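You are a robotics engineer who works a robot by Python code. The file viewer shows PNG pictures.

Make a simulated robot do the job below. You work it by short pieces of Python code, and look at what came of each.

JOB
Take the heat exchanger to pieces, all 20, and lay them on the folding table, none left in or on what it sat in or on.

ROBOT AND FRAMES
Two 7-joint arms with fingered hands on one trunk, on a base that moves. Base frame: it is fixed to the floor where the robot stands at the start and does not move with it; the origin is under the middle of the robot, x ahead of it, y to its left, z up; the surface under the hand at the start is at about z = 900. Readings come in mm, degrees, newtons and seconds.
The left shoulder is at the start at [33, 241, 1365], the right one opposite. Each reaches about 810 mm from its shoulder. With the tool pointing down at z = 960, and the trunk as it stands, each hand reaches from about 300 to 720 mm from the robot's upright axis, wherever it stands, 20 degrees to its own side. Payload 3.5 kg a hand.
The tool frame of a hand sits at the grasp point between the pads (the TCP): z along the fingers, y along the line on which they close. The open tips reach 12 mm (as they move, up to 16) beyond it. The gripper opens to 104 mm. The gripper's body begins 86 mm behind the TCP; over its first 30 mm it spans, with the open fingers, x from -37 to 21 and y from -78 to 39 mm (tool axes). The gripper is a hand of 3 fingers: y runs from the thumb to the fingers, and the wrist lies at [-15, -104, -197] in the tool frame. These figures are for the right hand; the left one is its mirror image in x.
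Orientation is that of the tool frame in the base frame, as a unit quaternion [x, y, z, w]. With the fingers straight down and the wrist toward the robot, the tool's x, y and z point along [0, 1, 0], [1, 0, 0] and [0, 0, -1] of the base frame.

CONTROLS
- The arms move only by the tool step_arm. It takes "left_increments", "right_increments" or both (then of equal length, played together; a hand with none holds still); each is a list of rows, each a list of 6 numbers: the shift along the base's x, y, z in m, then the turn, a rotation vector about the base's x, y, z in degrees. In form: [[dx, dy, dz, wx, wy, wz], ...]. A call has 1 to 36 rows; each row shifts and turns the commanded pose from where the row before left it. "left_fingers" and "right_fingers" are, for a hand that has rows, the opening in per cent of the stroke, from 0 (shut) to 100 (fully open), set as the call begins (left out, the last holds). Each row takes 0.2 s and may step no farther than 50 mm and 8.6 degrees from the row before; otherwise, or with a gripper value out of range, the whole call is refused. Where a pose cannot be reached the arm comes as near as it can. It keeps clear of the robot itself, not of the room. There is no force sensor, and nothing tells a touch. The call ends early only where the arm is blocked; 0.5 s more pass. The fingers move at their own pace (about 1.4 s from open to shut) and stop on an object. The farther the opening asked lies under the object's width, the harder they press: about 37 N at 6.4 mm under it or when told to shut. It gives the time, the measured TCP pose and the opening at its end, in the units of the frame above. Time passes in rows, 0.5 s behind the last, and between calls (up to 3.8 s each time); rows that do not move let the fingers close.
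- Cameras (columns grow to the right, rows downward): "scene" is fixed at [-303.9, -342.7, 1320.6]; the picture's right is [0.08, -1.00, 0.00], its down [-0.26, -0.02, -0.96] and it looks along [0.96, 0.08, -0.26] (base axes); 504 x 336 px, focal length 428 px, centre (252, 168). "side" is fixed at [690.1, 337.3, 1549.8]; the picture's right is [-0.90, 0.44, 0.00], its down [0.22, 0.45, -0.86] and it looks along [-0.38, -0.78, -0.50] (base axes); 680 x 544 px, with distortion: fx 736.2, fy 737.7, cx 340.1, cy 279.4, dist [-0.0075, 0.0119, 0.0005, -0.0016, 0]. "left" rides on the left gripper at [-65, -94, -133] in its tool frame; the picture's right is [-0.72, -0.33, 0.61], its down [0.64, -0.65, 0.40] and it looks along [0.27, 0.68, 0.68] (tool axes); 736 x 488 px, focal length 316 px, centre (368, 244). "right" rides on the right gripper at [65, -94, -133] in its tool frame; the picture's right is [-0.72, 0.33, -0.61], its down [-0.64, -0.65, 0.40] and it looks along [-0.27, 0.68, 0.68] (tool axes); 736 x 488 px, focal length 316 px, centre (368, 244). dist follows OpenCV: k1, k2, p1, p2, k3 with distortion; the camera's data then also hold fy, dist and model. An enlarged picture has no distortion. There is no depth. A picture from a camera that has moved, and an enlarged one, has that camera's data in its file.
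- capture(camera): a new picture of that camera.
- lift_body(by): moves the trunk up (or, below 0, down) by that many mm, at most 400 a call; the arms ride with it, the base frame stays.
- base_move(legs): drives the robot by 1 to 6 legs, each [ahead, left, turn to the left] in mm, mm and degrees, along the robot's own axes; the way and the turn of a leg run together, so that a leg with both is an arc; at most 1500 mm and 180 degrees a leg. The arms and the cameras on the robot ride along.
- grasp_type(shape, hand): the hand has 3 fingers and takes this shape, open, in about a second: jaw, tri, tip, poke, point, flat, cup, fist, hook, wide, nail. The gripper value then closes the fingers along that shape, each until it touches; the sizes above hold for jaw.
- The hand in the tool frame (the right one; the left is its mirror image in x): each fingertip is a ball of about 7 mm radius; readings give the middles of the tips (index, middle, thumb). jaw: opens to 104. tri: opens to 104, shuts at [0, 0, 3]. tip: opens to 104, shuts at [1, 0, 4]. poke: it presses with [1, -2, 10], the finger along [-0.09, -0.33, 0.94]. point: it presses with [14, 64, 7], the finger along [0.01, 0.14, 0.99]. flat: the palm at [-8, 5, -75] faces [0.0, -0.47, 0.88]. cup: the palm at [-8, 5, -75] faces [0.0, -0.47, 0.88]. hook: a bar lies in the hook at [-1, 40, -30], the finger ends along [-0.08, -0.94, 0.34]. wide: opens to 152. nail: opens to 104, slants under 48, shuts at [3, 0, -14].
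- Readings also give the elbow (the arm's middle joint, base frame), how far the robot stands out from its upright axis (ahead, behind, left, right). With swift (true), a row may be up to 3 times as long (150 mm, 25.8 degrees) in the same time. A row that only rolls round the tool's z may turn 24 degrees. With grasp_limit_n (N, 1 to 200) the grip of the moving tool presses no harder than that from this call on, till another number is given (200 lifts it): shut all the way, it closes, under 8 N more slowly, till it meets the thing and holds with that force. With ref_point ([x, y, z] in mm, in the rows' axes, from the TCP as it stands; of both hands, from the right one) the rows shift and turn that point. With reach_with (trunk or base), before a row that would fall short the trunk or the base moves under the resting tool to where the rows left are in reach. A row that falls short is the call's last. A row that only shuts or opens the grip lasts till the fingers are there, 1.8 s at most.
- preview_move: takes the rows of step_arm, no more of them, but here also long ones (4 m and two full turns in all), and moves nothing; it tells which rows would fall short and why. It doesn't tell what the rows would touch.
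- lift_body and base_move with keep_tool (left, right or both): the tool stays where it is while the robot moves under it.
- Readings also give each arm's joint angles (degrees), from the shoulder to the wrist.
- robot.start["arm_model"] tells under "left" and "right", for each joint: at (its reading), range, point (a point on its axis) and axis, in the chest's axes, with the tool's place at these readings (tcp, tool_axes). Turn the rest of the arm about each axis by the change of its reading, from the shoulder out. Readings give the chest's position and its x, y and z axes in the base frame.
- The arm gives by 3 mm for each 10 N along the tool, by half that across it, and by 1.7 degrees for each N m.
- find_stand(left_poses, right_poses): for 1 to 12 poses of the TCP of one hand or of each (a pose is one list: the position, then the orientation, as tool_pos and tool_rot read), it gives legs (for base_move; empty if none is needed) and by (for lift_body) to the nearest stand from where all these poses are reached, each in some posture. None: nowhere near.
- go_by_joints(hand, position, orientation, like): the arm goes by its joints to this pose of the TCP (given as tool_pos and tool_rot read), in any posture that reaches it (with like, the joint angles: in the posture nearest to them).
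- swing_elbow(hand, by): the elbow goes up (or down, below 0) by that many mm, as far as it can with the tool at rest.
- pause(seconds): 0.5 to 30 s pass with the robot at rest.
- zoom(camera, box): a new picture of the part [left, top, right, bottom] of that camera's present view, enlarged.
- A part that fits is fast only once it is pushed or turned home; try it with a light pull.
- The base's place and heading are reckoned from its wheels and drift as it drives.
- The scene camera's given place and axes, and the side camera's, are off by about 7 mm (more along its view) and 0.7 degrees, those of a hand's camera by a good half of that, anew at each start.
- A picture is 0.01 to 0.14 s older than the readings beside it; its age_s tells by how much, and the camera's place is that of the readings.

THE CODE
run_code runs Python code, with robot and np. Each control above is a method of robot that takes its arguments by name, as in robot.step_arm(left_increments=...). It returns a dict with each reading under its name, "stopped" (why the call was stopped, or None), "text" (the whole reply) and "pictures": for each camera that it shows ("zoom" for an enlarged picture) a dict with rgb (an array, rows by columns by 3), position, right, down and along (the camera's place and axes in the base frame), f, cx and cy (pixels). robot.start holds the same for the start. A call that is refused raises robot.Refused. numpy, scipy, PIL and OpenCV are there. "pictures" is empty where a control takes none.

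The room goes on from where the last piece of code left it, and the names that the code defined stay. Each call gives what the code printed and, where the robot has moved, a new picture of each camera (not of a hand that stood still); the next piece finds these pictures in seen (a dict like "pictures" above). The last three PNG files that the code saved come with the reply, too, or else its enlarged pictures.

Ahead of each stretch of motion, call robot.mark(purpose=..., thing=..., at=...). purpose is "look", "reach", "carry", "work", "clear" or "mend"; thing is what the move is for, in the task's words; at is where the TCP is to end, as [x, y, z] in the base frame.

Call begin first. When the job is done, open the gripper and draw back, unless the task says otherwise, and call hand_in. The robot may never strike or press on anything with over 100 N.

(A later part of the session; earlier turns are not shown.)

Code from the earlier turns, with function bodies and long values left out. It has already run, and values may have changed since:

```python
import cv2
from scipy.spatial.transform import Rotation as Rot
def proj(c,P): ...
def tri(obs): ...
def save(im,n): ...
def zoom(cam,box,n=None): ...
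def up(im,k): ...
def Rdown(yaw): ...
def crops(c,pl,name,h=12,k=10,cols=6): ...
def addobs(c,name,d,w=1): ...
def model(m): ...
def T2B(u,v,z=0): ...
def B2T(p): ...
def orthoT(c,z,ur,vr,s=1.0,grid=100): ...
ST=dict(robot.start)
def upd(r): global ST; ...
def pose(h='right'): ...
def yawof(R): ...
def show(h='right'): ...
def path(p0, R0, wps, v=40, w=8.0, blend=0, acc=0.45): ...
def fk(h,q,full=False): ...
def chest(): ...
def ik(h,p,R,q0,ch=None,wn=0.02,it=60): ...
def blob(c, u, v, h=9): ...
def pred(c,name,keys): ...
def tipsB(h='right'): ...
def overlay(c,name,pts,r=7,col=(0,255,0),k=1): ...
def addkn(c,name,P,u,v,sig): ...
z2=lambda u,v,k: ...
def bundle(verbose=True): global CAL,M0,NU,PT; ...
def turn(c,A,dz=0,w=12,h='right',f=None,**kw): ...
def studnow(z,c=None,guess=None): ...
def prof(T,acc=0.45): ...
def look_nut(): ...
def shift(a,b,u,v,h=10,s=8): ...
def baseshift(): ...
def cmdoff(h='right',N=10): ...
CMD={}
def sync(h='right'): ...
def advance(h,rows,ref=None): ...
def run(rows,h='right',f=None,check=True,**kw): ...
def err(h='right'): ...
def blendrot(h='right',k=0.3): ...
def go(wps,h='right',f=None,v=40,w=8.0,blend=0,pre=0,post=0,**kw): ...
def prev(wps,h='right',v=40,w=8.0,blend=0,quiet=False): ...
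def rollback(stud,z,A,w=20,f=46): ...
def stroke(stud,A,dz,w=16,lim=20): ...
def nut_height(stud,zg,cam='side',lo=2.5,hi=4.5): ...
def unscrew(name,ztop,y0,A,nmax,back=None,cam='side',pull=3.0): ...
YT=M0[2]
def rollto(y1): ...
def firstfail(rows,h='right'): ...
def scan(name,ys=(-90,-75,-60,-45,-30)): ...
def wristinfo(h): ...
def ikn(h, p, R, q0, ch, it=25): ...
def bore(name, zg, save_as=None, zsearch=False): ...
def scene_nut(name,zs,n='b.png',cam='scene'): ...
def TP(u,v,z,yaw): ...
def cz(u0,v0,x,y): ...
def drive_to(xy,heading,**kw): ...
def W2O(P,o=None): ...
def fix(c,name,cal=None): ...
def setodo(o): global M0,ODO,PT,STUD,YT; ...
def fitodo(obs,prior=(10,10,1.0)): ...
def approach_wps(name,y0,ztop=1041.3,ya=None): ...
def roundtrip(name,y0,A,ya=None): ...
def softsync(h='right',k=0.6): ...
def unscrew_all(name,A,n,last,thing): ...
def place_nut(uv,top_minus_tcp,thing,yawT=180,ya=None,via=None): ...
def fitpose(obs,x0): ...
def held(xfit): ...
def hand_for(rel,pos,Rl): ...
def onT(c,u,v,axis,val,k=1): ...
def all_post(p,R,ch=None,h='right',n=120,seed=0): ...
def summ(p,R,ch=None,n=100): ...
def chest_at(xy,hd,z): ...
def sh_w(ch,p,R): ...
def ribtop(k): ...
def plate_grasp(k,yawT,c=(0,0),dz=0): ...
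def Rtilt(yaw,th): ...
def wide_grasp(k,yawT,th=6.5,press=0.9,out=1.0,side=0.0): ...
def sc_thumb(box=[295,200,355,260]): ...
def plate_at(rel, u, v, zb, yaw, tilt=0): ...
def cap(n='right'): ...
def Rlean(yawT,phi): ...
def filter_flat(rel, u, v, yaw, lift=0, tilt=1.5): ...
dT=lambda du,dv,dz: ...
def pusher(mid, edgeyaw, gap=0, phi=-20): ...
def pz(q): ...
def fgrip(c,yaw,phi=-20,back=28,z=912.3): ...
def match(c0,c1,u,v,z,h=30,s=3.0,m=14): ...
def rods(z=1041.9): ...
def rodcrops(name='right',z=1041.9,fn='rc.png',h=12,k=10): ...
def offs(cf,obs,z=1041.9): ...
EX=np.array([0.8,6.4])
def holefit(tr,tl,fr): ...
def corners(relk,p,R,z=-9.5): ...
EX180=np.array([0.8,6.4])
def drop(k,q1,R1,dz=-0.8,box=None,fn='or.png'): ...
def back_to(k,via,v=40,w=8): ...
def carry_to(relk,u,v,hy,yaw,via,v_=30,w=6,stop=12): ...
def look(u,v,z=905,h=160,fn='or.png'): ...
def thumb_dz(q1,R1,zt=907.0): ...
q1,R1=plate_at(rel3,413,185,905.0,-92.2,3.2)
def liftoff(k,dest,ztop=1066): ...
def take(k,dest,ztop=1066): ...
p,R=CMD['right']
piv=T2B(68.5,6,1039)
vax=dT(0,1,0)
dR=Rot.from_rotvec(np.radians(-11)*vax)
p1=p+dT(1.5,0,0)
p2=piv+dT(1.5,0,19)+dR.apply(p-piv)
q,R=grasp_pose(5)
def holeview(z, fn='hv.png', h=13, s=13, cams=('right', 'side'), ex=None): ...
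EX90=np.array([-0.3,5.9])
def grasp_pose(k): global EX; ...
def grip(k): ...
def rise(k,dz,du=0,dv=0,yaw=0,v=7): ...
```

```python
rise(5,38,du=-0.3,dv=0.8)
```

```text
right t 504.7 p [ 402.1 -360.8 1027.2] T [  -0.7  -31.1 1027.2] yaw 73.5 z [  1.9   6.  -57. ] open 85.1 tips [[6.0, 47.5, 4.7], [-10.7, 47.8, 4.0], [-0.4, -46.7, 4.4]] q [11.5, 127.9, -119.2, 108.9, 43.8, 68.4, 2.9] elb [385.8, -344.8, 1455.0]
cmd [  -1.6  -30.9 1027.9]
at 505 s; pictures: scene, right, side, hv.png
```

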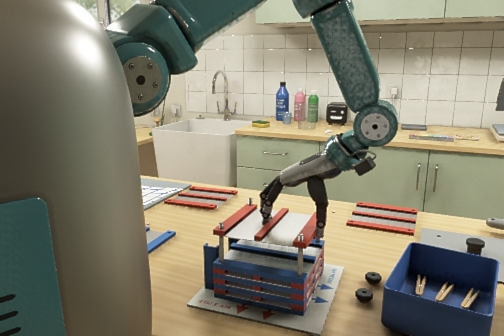

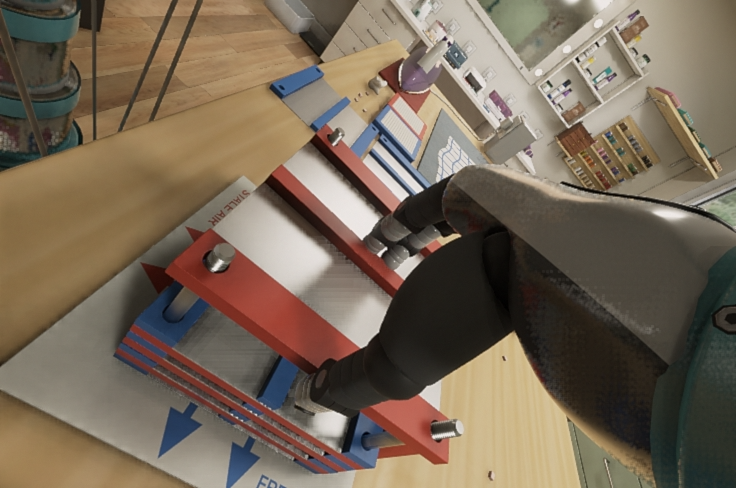

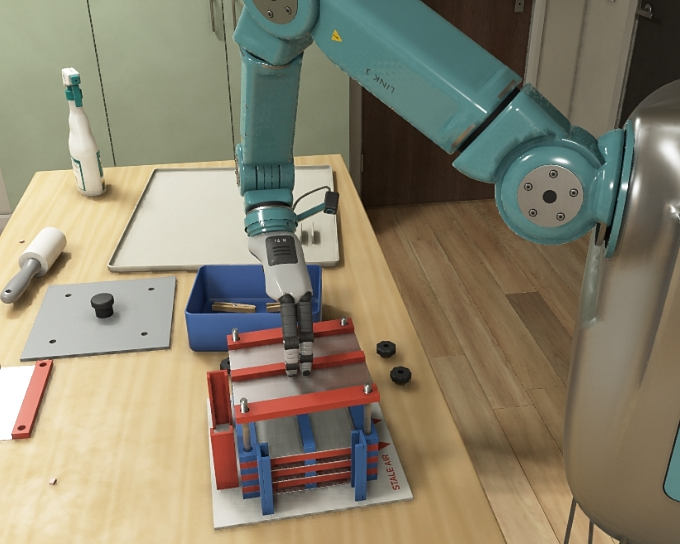

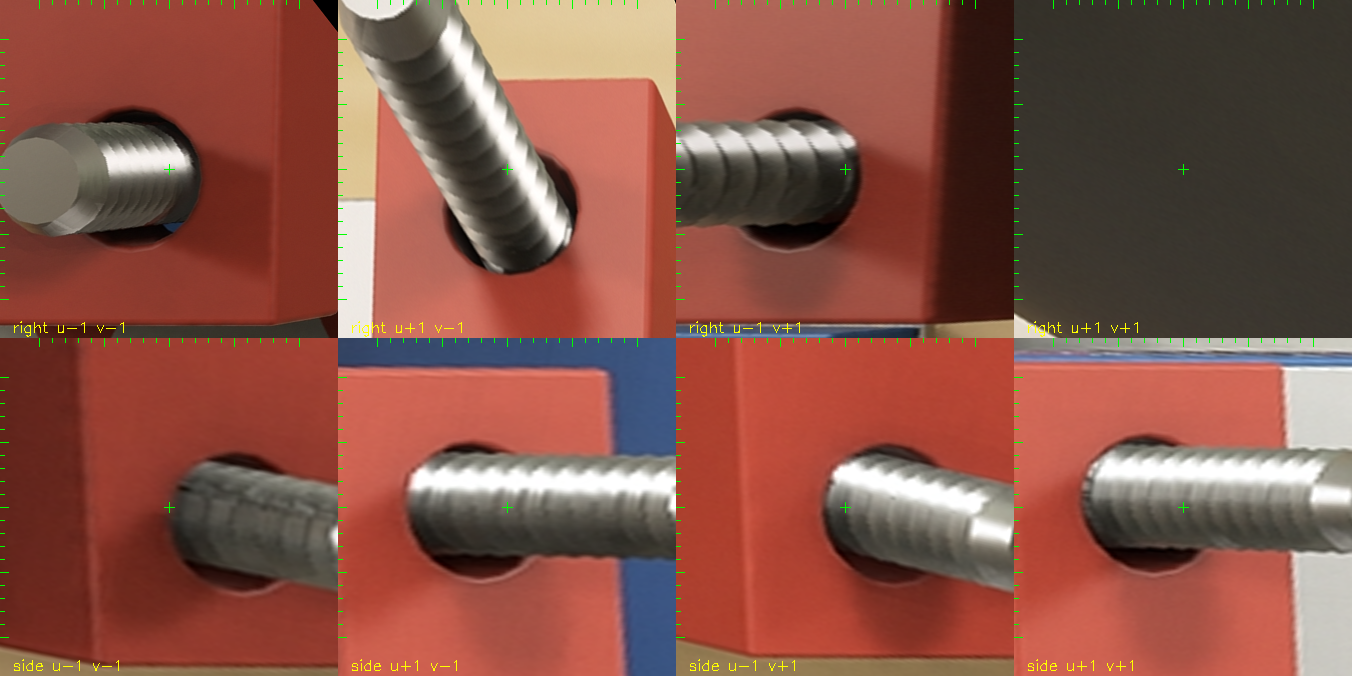

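```python
p=CMD['right'][0].copy(); p1=p+dT(0.4,0,3); top=p1.copy(); top[2]=1068
go([(p1,None,4),(top,None)],v=8); show()
zoom('side',[180,270,400,470],'z1.png')
```

```text
right t 506.5 p [ 401.7 -359.5 1068.6] T [  -1.4  -29.9 1068.6] yaw 73.5 z [  1.9   6.  -57. ] open 84.9 tips [[6.0, 47.5, 4.7], [-10.4, 48.6, 3.9], [-0.4, -46.7, 4.4]] q [8.2, 134.3, -117.7, 110.6, 41.3, 72.4, 6.1] elb [376.2, -324.7, 1481.8]
at 507 s; pictures: scene, right, side, z1.png
```

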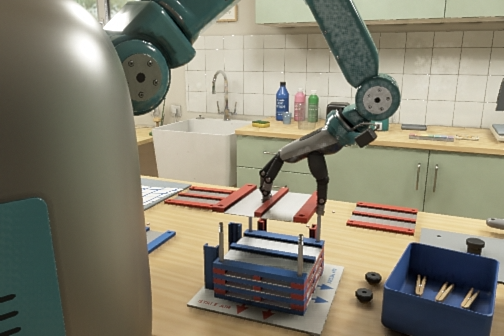

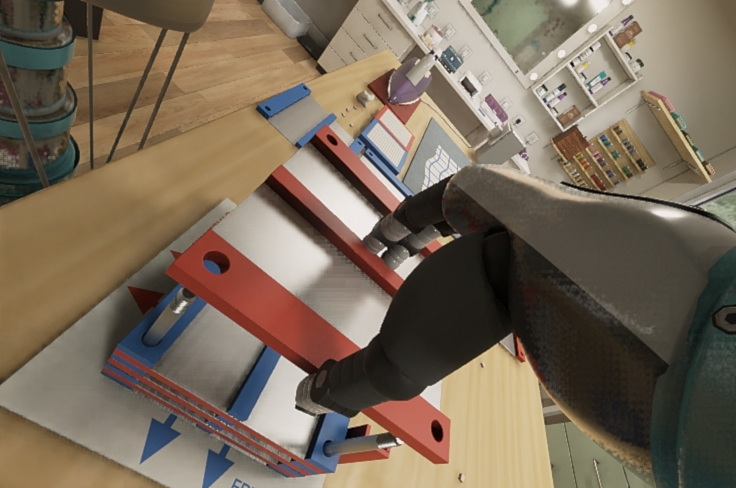

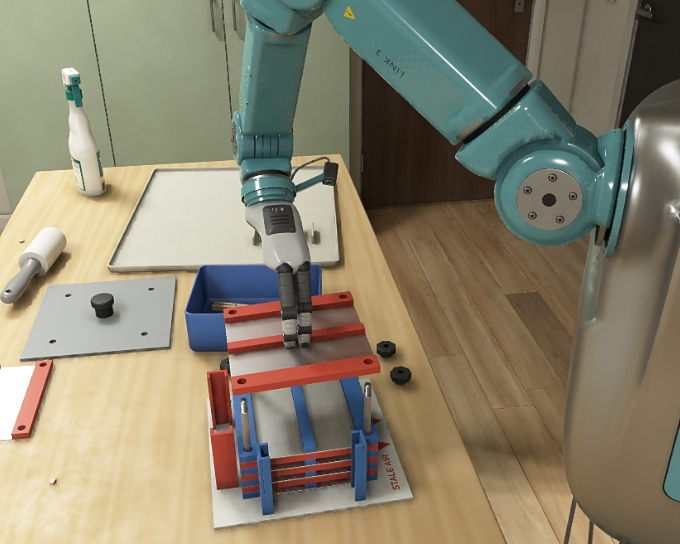

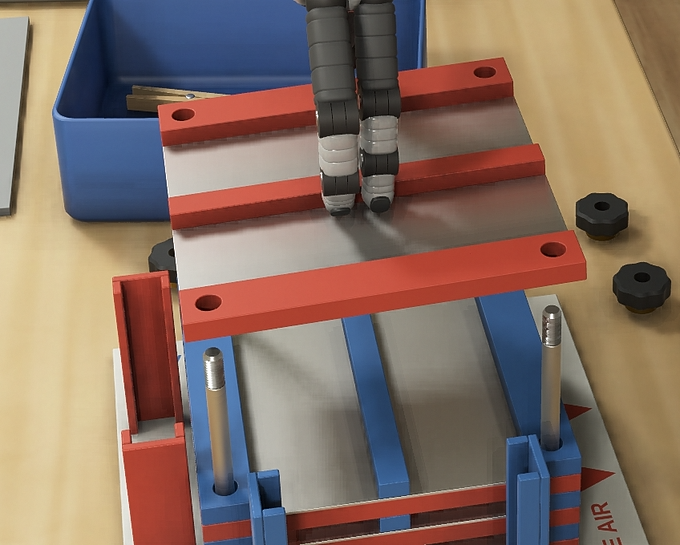

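```python
rel5=holefit((216,263),(436.6,430.5),(332,140))
p=CMD['right'][0].copy()
q1,R1=carry_to(rel5,413,184,0,-2.2,[(p+dT(24,8,7),None,16),(T2B(205,75,1066),[0,0,-55])])
look(413,184,z=909.9)
```

```text
[-1.2 38.6  2.5] [173.5  -1.9 179.9]
[374.4 186.8 914.8] [[335.7 267.  909.5]
 [329.6 107.1 909.5]
 [489.2 101.  900.5]
 [495.4 260.9 900.6]] [array([422.3, 190.7, 912.6]), array([422.6, 174.4, 914. ]), array([328. , 188.1, 907.7])]
right t 512.2 p [ 823.8 -257.6  926.2] T [375.  186.5 926.2] yaw -18.6 z [  2.4  -2.9 -57.2] open 84.1 tips [[6.0, 47.5, 4.7], [-11.2, 48.5, 4.1], [0.4, -47.7, 4.3]] q [61.6, 82.2, -89.7, 66.5, 52.0, -39.8, 76.3] elb [483.0, -308.2, 1254.9]
at 512 s; pictures: scene, right, side, or.png
```

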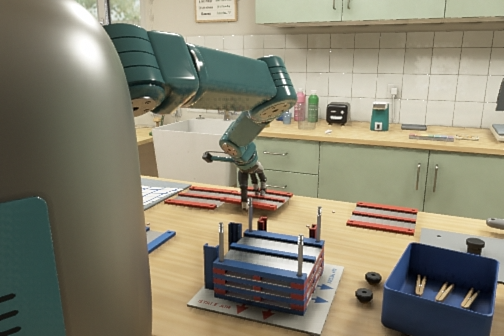

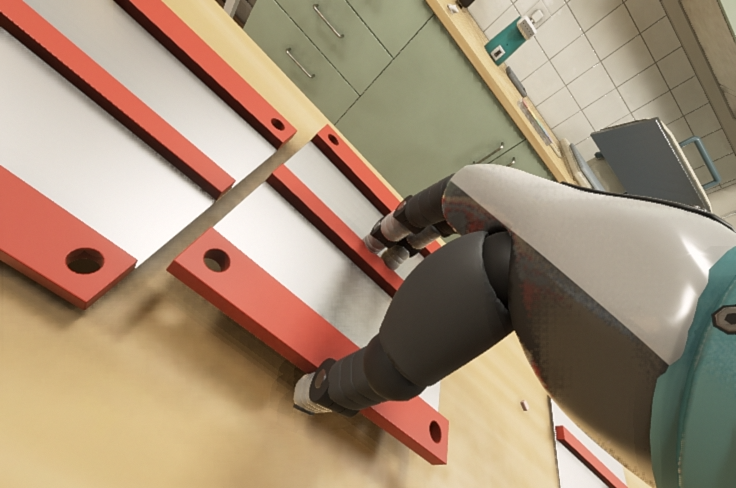

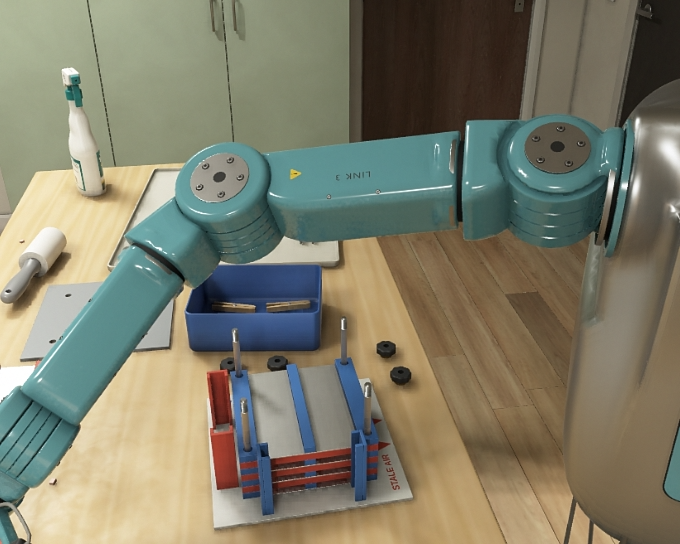

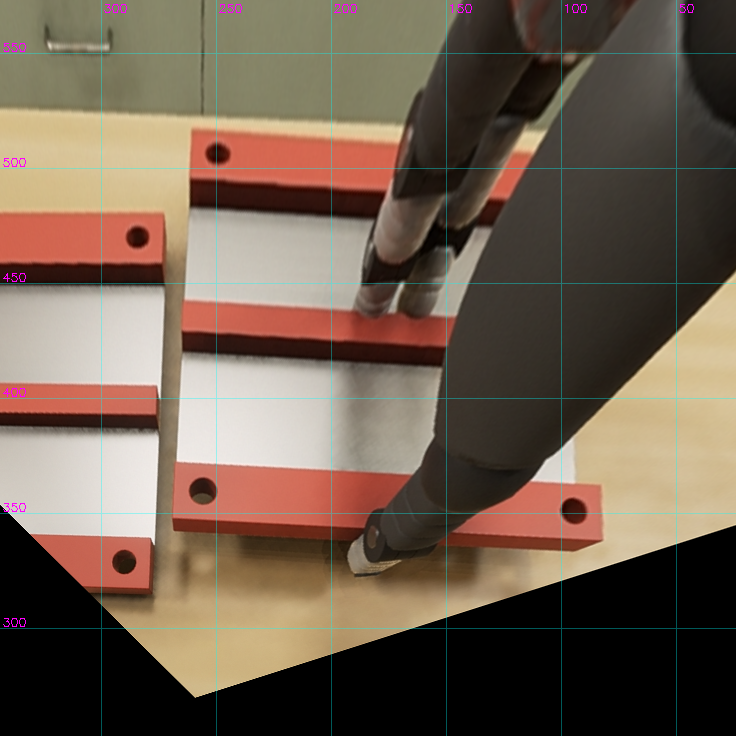

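```python
def back_to(k,via,v=40,w=8,stop=20):
    q,R=grasp_pose(k); hov=q.copy(); hov[2]=1068
    robot.mark(purpose='reach',thing='plate %d'%k,at=[float(x) for x in q])
    go(via+[(hov,R),(q+[0,0,stop],None,26)],v=v,w=w,blend=22)
    show(); print('cmd',B2T(CMD['right'][0]))
dz_=thumb_dz(q1,R1); print(dz_)
q,R=grasp_pose(6); hov=q.copy(); hov[2]=1068; top=hov
via=[(T2B(275,135,1055),Rtilt(YT+55,-6.5)),(T2B(130,50,1080),Rtilt(YT+140,-6.5))]
q2,R2=plate_at(rel5,74,207,905.0,90-0.5,3.2)
ok=prev([(q1,R1),(q1+[0,0,48],None)]+via+[(hov,R),(q,None),(hov,None),(T2B(100,230,1068),None),(q2,R2)],v=48,w=8.5)
drop(5,q1,R1,dz=dz_)
if ok:
    back_to(6,via)
    holeview(ribtop(6))
```

```text
-0.6935591479143568
29 every row is in reach
right t 513.3 p [ 822.  -256.3  914.7] T [372.9 187.2 914.7] yaw -18.7 z [  2.4  -2.9 -57.2] open 84.1 tips [[6.0, 47.5, 4.7], [-11.2, 48.5, 4.1], [0.0, -47.4, 4.5]] q [60.2, 80.9, -90.2, 65.1, 51.3, -38.3, 77.9] elb [481.2, -301.9, 1252.7]
right t 522.3 p [ 450.3 -336.1  988.4] T [ 38.6   6.2 988.4] yaw 163.7 z [ -5.9   1.8 -57. ] open 97.3 tips [[5.5, 57.9, 3.1], [-10.9, 57.0, 3.6], [0.6, -57.7, 2.1]] q [71.1, 117.7, -104.2, 98.6, 121.7, -91.1, -150.0] elb [350.2, -417.2, 1332.2]
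cmd [ 38.4   5.4 988.3]
at 522 s; pictures: scene, right, side, or.png, hv.png
```

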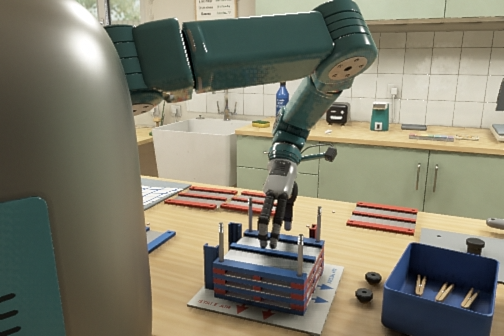

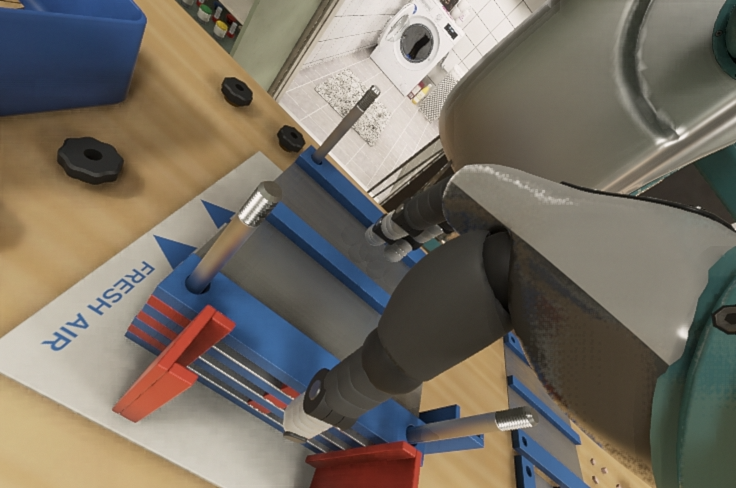

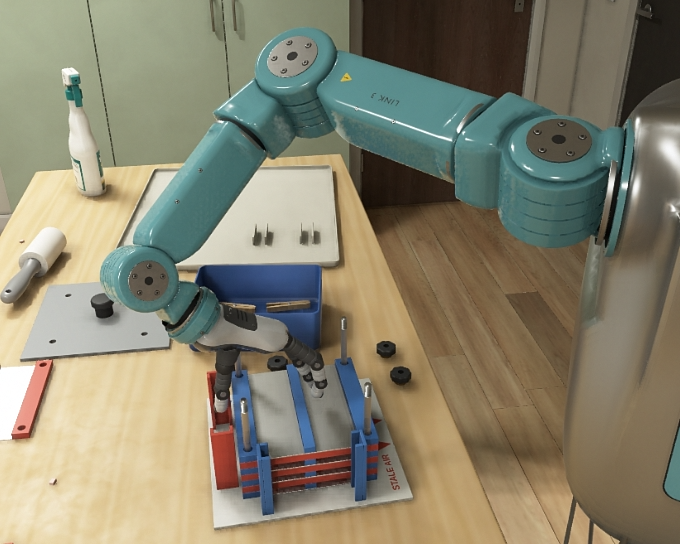

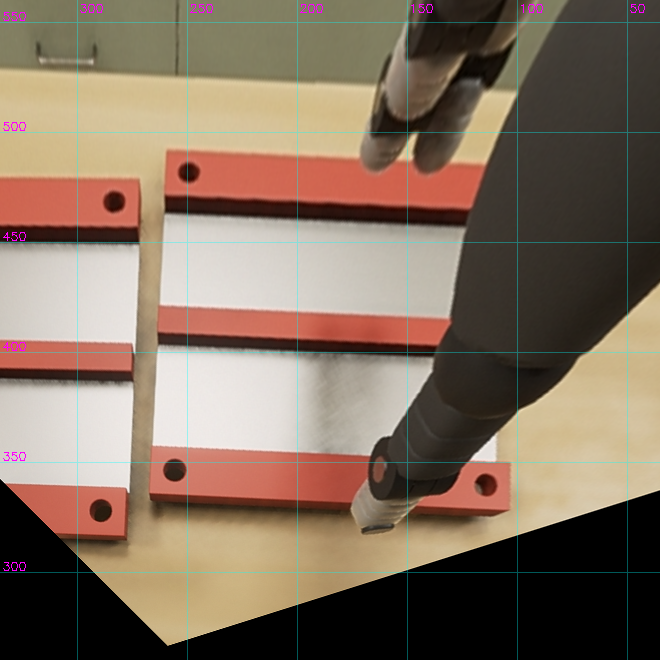

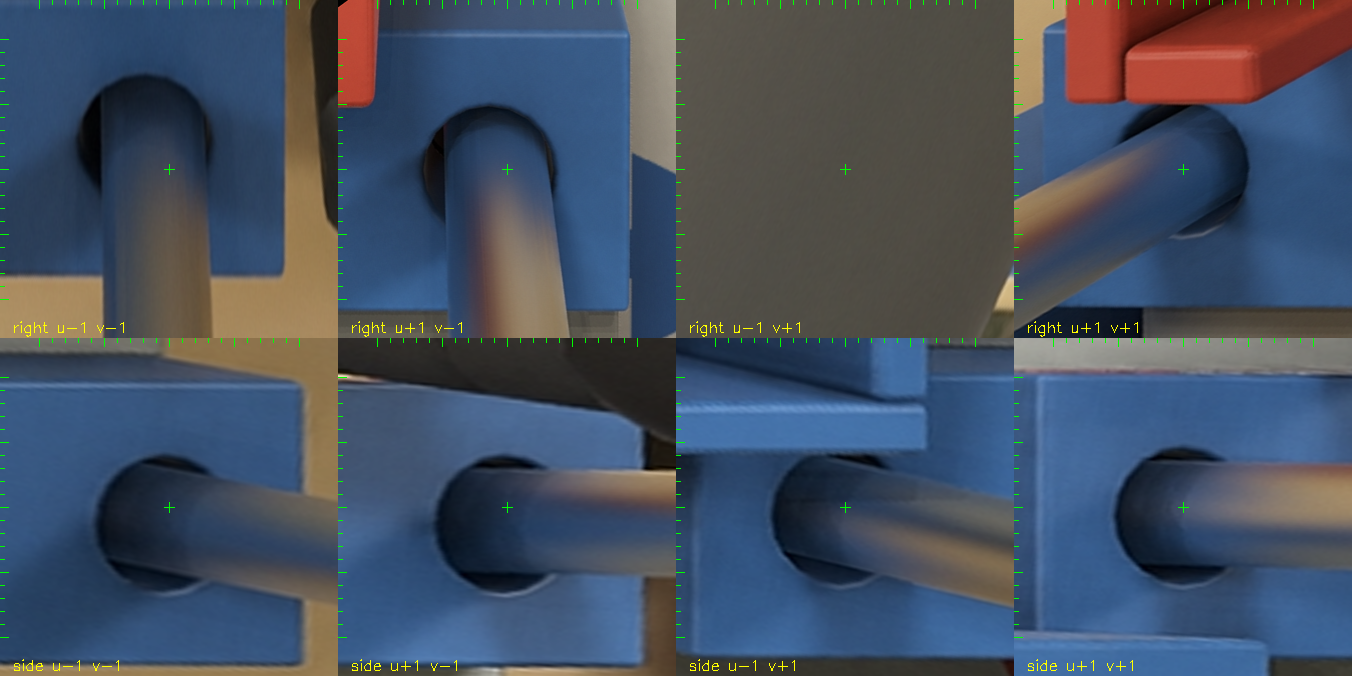

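```python
grip(6)
robot.mark(purpose='carry',thing='plate 6',at=[float(v) for v in q2])
rise(6,14,v=5)
```

```text
right t 524.7 p [ 449.5 -335.8  969.1] T [ 37.8   6.2 969.1] yaw 163.6 z [ -5.9   1.9 -57. ] open 84.8 tips [[5.7, 46.9, 5.5], [-11.2, 47.5, 3.5], [0.1, -47.4, 3.4]] q [71.3, 115.5, -107.7, 96.8, 121.9, -87.9, -151.5] elb [362.1, -413.7, 1325.9]
[array([ -9.4,   0.7, 968.7]), array([ -9.8,  17.6, 970.8]), array([ 84.6,   6.1, 960.6])] bottom 961.9000000000001 cmd [ 38.4   5.4 968.3]
right t 526.2 p [ 450.  -337.2  984.2] T [ 38.7   5.  984.2] yaw 163.6 z [ -6.3   1.9 -56.9] open 84.8 tips [[6.7, 47.5, 5.0], [-9.6, 47.7, 4.1], [0.1, -47.4, 3.4]] q [70.8, 117.0, -104.9, 97.9, 121.9, -90.4, -150.4] elb [354.7, -414.8, 1330.3]
cmd [ 38.4   5.4 982.3]
at 526 s; pictures: scene, right, side, hv.png
```

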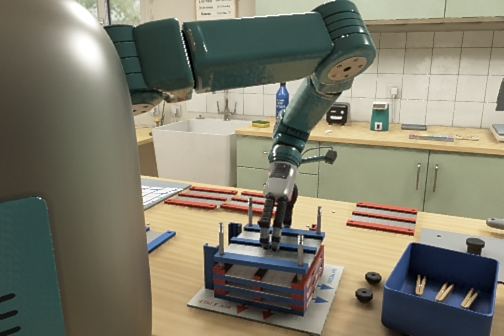

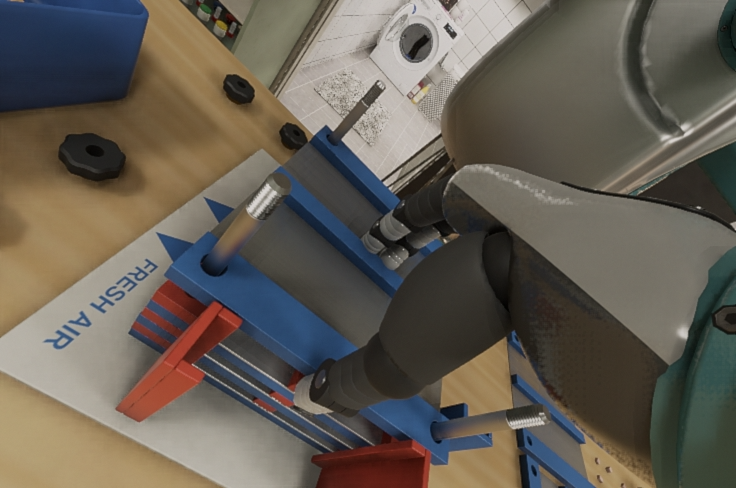

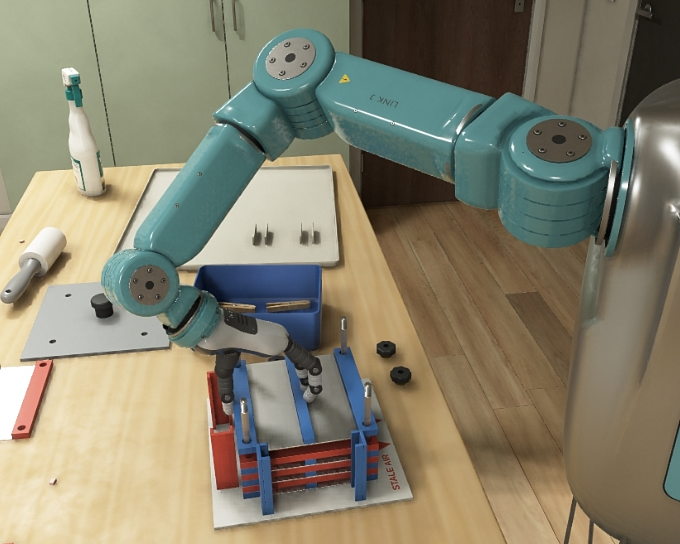

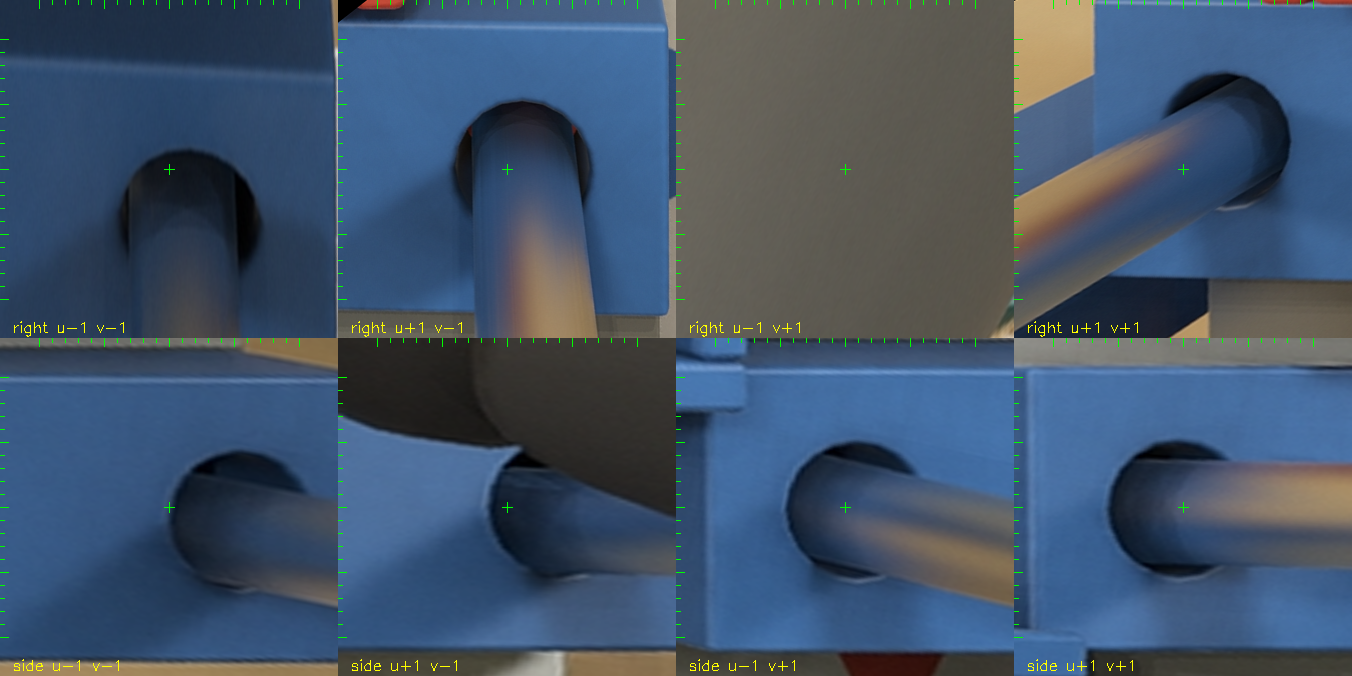

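```python
rise(6,42,du=-0.6,dv=0.2,yaw=-0.26,v=8)
```

```text
right t 528.1 p [ 450.3 -336.4 1023.8] T [  38.7    5.9 1023.8] yaw 163.1 z [ -6.1   1.9 -56.9] open 84.9 tips [[6.5, 47.0, 5.5], [-9.6, 47.7, 4.1], [-0.3, -48.2, 4.2]] q [69.8, 121.3, -97.5, 100.9, 123.0, -96.4, -147.6] elb [334.0, -419.3, 1343.9]
cmd [  37.8    5.4 1024.3]
at 528 s; pictures: scene, right, side, hv.png
```

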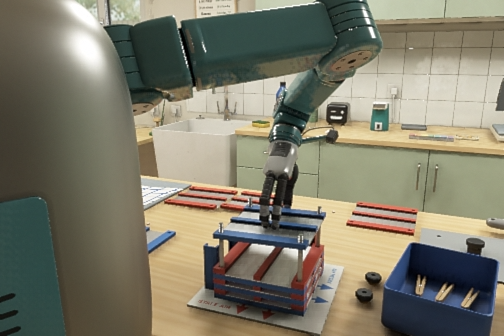

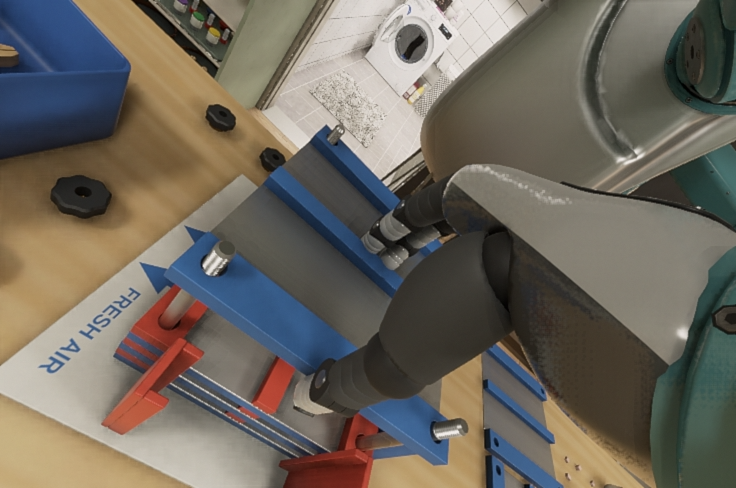

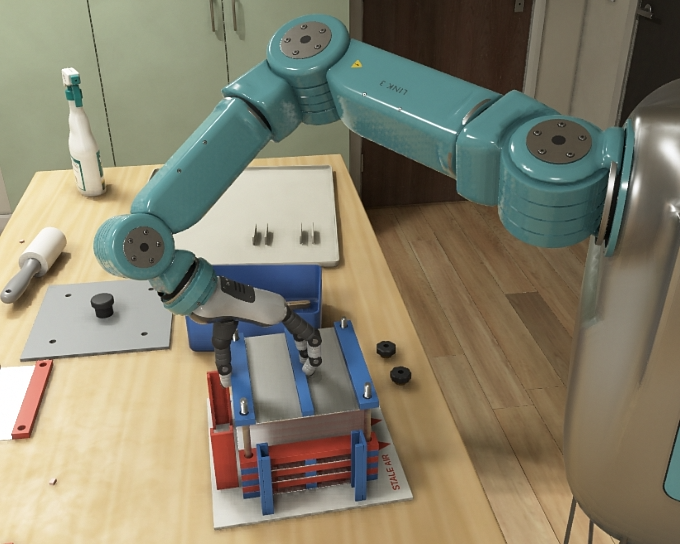

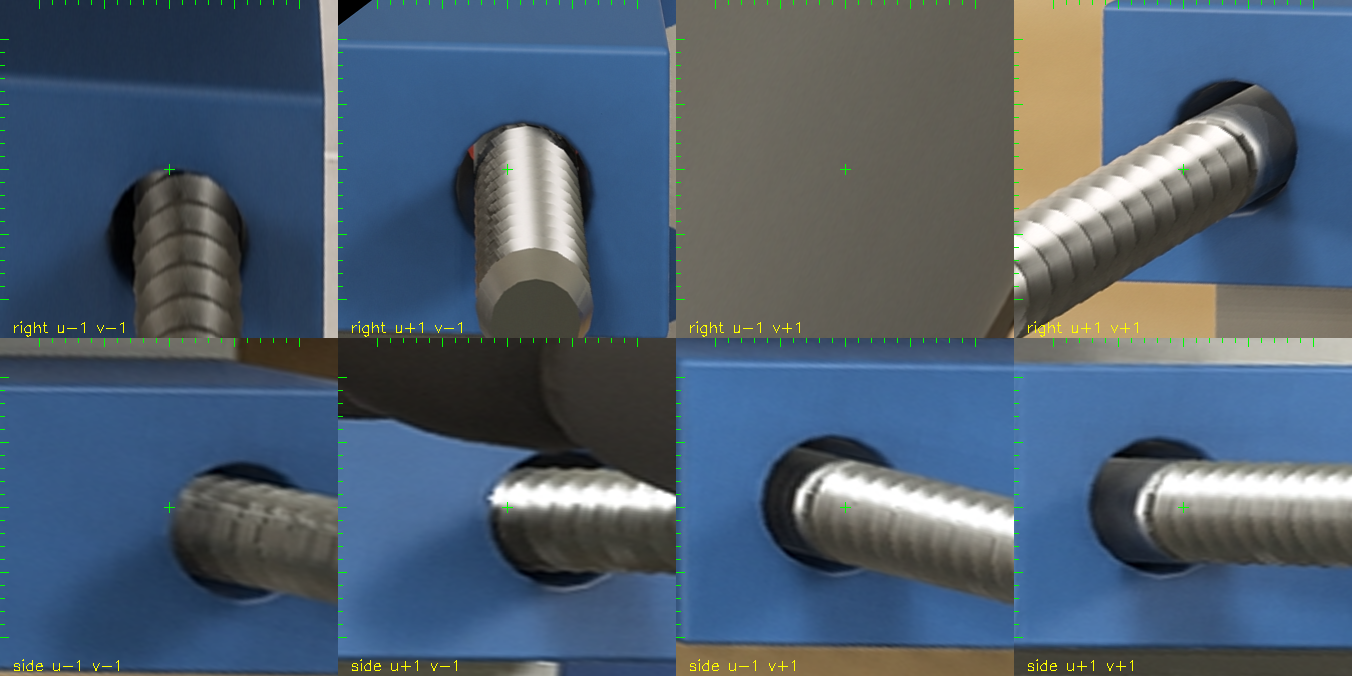

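```python
def clear_rods(du=0,dv=0,yaw=0,ztop=1068):
    p,R=CMD['right']; c=T2B(EX[0],EX[1],p[2]); dR=Rot.from_rotvec([0,0,np.radians(yaw)])
    p1=c+dR.apply(p-c)+dT(du,dv,3); top=p1.copy(); top[2]=ztop
    go([(p1,dR*R,4),(top,None)],v=9); show()
clear_rods(du=-0.2,dv=-0.4,yaw=0.15)
```

```text
right t 529.8 p [ 450.2 -335.9 1069.3] T [  38.5    6.4 1069.3] yaw 163.1 z [ -6.2   1.8 -56.9] open 85.1 tips [[6.5, 47.0, 5.5], [-11.0, 48.3, 3.4], [-0.3, -48.2, 4.2]] q [68.8, 124.7, -89.7, 102.7, 125.2, -102.9, -145.1] elb [321.6, -419.1, 1355.9]
at 530 s; pictures: scene, right, side
```

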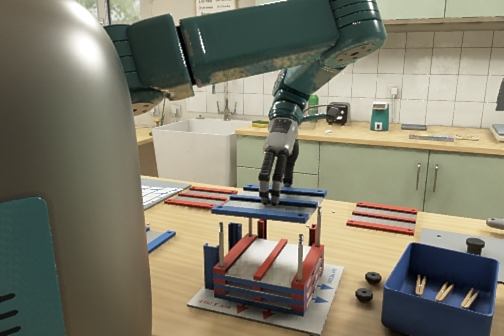

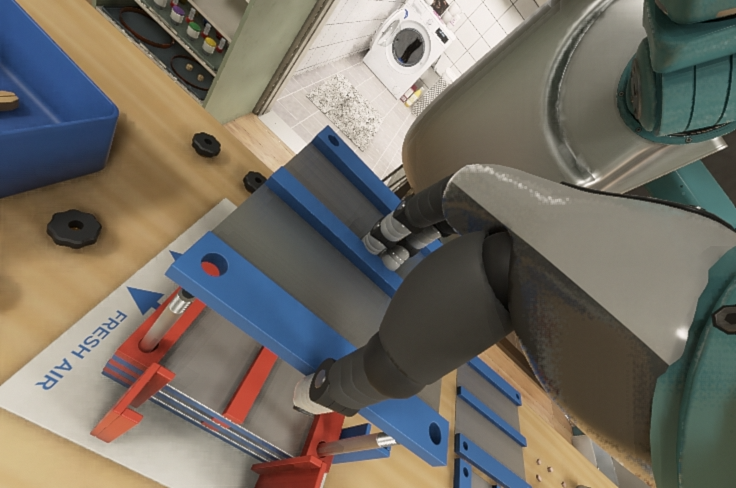

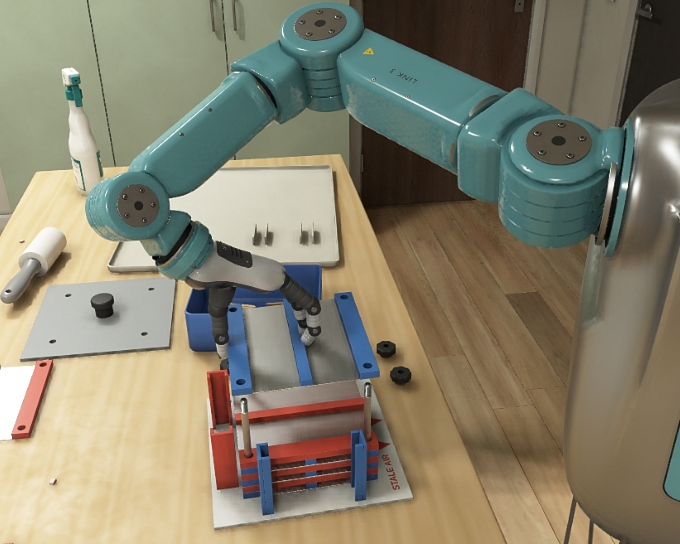

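```python
rel6=holefit((213.6,265),(434.8,433.5),(333,140.5))
p=CMD['right'][0].copy()
q1,R1=plate_at(rel6,75,207,905.0,90-0.5,3.2)
print(rel6[0],rel6[1].as_euler('xyz',degrees=True),B2T(q1),np.round(corners(rel6,q1,R1),1))
wps=[(p+dT(6,26,6),None,16),(q1+dT(0,12,1070-q1[2]),R1),(q1+dT(0,6,55),None,24),(q1+[0,0,16],None,14)]
go(wps,v=30,w=6,blend=22); show()
look(75,207,z=909.9); zoom('side',[100,380,420,544],'z1.png')
```

```text
[-2.  36.9  4.5] [ 174.3   -1.7 -179.7] [112.1 204.7 917.3] [[154.7 126.3 909.5]
 [156.1 286.3 909.5]
 [ -3.6 287.7 900.6]
 [ -5.  127.7 900.5]]
right t 533.6 p [ 577.1 -166.9  932.5] T [112.8 204.2 932.5] yaw 163.4 z [ -2.    2.5 -57.2] open 85.8 tips [[6.5, 47.0, 5.5], [-11.0, 48.3, 3.4], [-2.6, -47.4, 4.4]] q [55.7, 84.0, -80.8, 78.2, 124.4, -86.3, -135.9] elb [474.8, -315.5, 1260.1]
at 534 s; pictures: scene, right, side, or.png, z1.png
```

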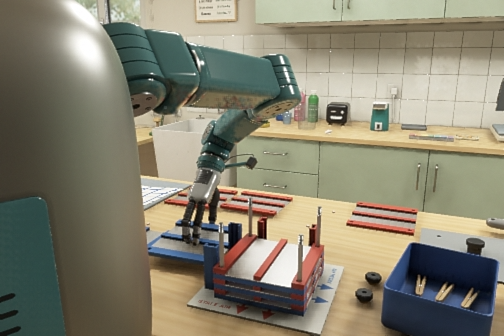

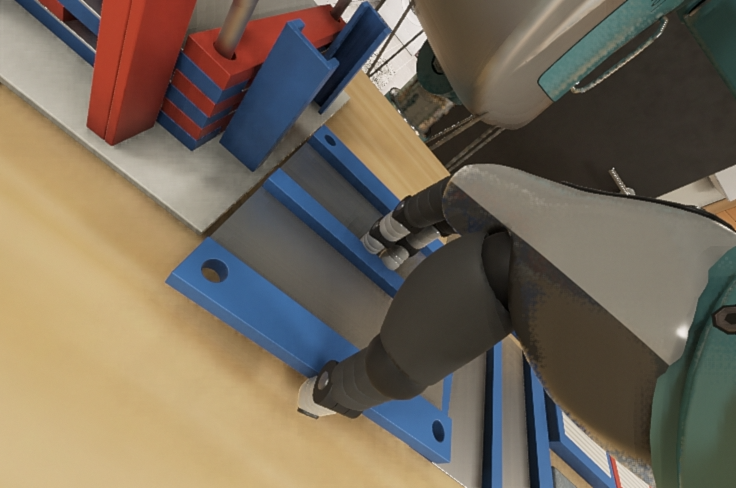

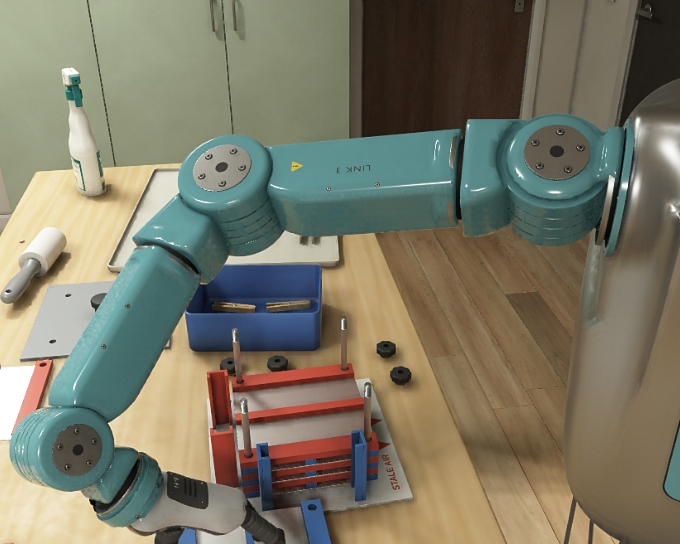

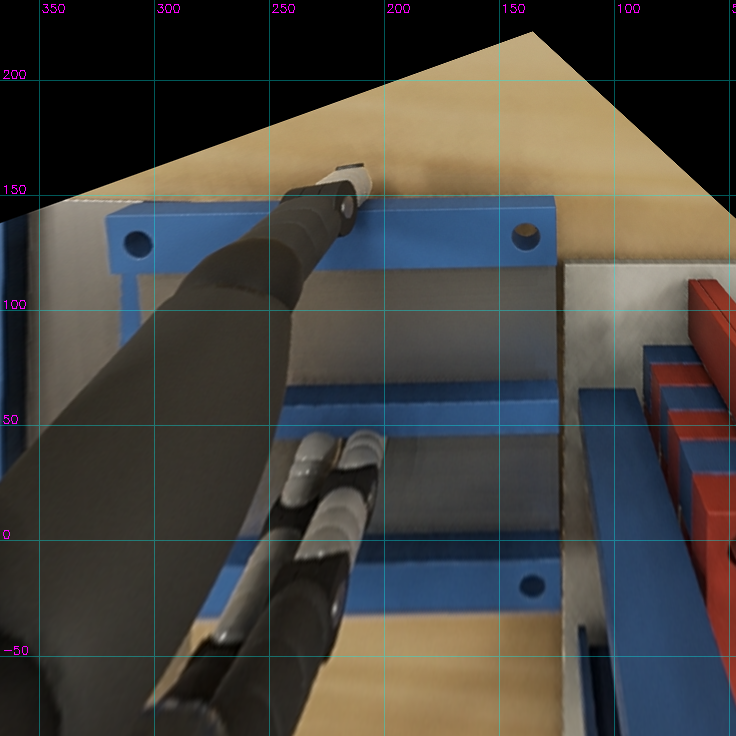

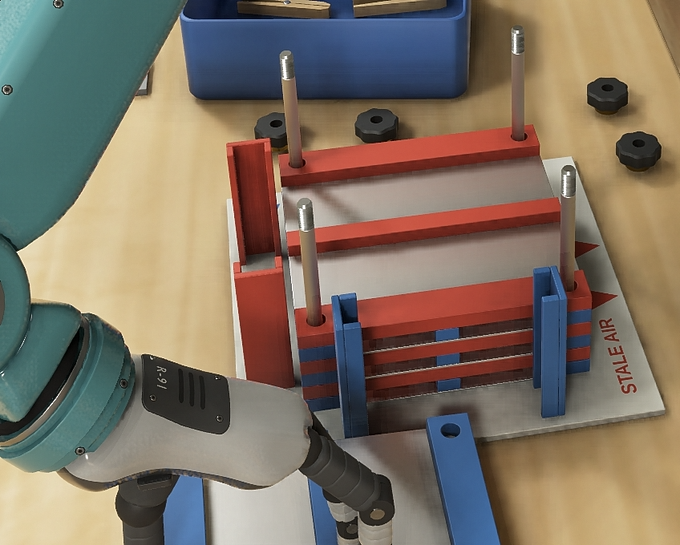

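```python
rel6=holefit((214.5,271),(438,431),(330,140))
p,R=pose(); print(np.round(corners(rel6,p,R),1))
q1,R1=plate_at(rel6,75,207.3,905.0,90-0.6,3.2)
print(rel6[0],rel6[1].as_euler('xyz',degrees=True),B2T(q1),np.round(corners(rel6,q1,R1),1))
dz_=thumb_dz(q1,R1); print(dz_)
q,R=grasp_pose(7); hov=q.copy(); hov[2]=1068
via=[(q1+dT(0,-10,1040-q1[2]),None),(T2B(70,110,1082),Rtilt(YT+135,-6.5))]
print(prev([(q1,R1),(q1+[0,0,48],None)]+via+[(hov,R),(q,None),(hov,None)],v=40,w=8))
```

```text
[[158.  127.9 927.3]
 [155.1 287.9 928.1]
 [ -4.6 285.  919. ]
 [ -1.7 125.1 918.2]]
[-2.  36.6  1.6] [174.1  -1.6 178.6] [111.5 204.  914.4] [[154.6 126.5 909.6]
 [156.2 286.4 909.4]
 [ -3.5 288.1 900.4]
 [ -5.2 128.1 900.7]]
-0.8147269361777489
22 every row is in reach
True
at 534 s; pictures: scene, side
```

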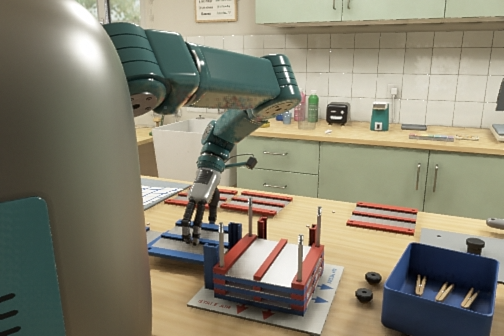

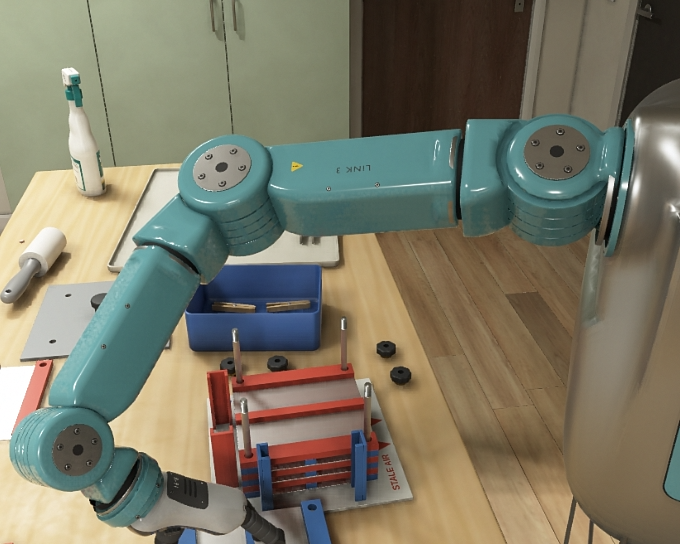

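```python
def drop(k,q1,R1,dz=-0.8,fn='or.png'):
    go([(q1+[0,0,dz+7],R1),(q1+[0,0,dz],None)],v=6,w=1.5)
    show()
    robot.mark(purpose='clear',thing='plate %d'%k,at=[float(v) for v in q1+[0,0,50]])
    go([(q1+[0,0,48],None)],f=97,pre=2,v=25)
    c=cap('right'); t=B2T(q1+R1.apply([0,36,0]))
    save(orthoT(fix(c,'right'),909.9,(int(t[0])-150,int(t[0])+150),(int(t[1])-150,int(t[1])+150),2.2,50),fn)
drop(6,q1,R1,dz=dz_)
EX90=np.array([-0.3,6.5])
back_to(7,via)
holeview(ribtop(7))
```

```text
right t 534.9 p [ 575.8 -166.   914.3] T [111.3 204.7 914.3] yaw 161.6 z [ -2.2   2.3 -57.2] open 85.9 tips [[6.5, 47.0, 5.5], [-11.5, 46.4, 4.4], [1.5, -47.8, 4.0]] q [53.5, 82.3, -81.6, 75.8, 125.8, -83.8, -136.8] elb [479.0, -311.1, 1249.8]
Traceback (most recent call last):
  File "code157", line 10, in <module>
    back_to(7,via)
    ~~~~~~~^^^^^^^
  File "code151", line 4, in back_to
    go(via+[(hov,R),(q+[0,0,stop],None,26)],v=v,w=w,blend=22)
    ~~^^^^^^^^^^^^^^^^^^^^^^^^^^^^^^^^^^^^^^^^^^^^^^^^^^^^^^^
  File "code24", line 31, in go
    return run(rows,h,f,**kw)
  File "code24", line 19, in run
    if 'every row is in reach' not in pv['text']: raise RuntimeError(pv['text'])
                                                  ^^^^^^^^^^^^^^^^^^^^^^^^^^^^^^
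RuntimeError: right hand would fall short: row 13, 14 (row 13: joint 2, 5 at its end (1 is at the shoulder); short by 24.0 mm and 7.0 degrees; another posture of the arm reaches the last pose; with reach_with the robot looks for a place from which the rows are in reach)
right fingertips at the last pose, as now bent (base frame): [[412.0, -304.0, 983.0], [428.0, -308.0, 982.0], [385.0, -415.0, 971.0]]
at 538 s; pictures: scene, right, side, or.png
```

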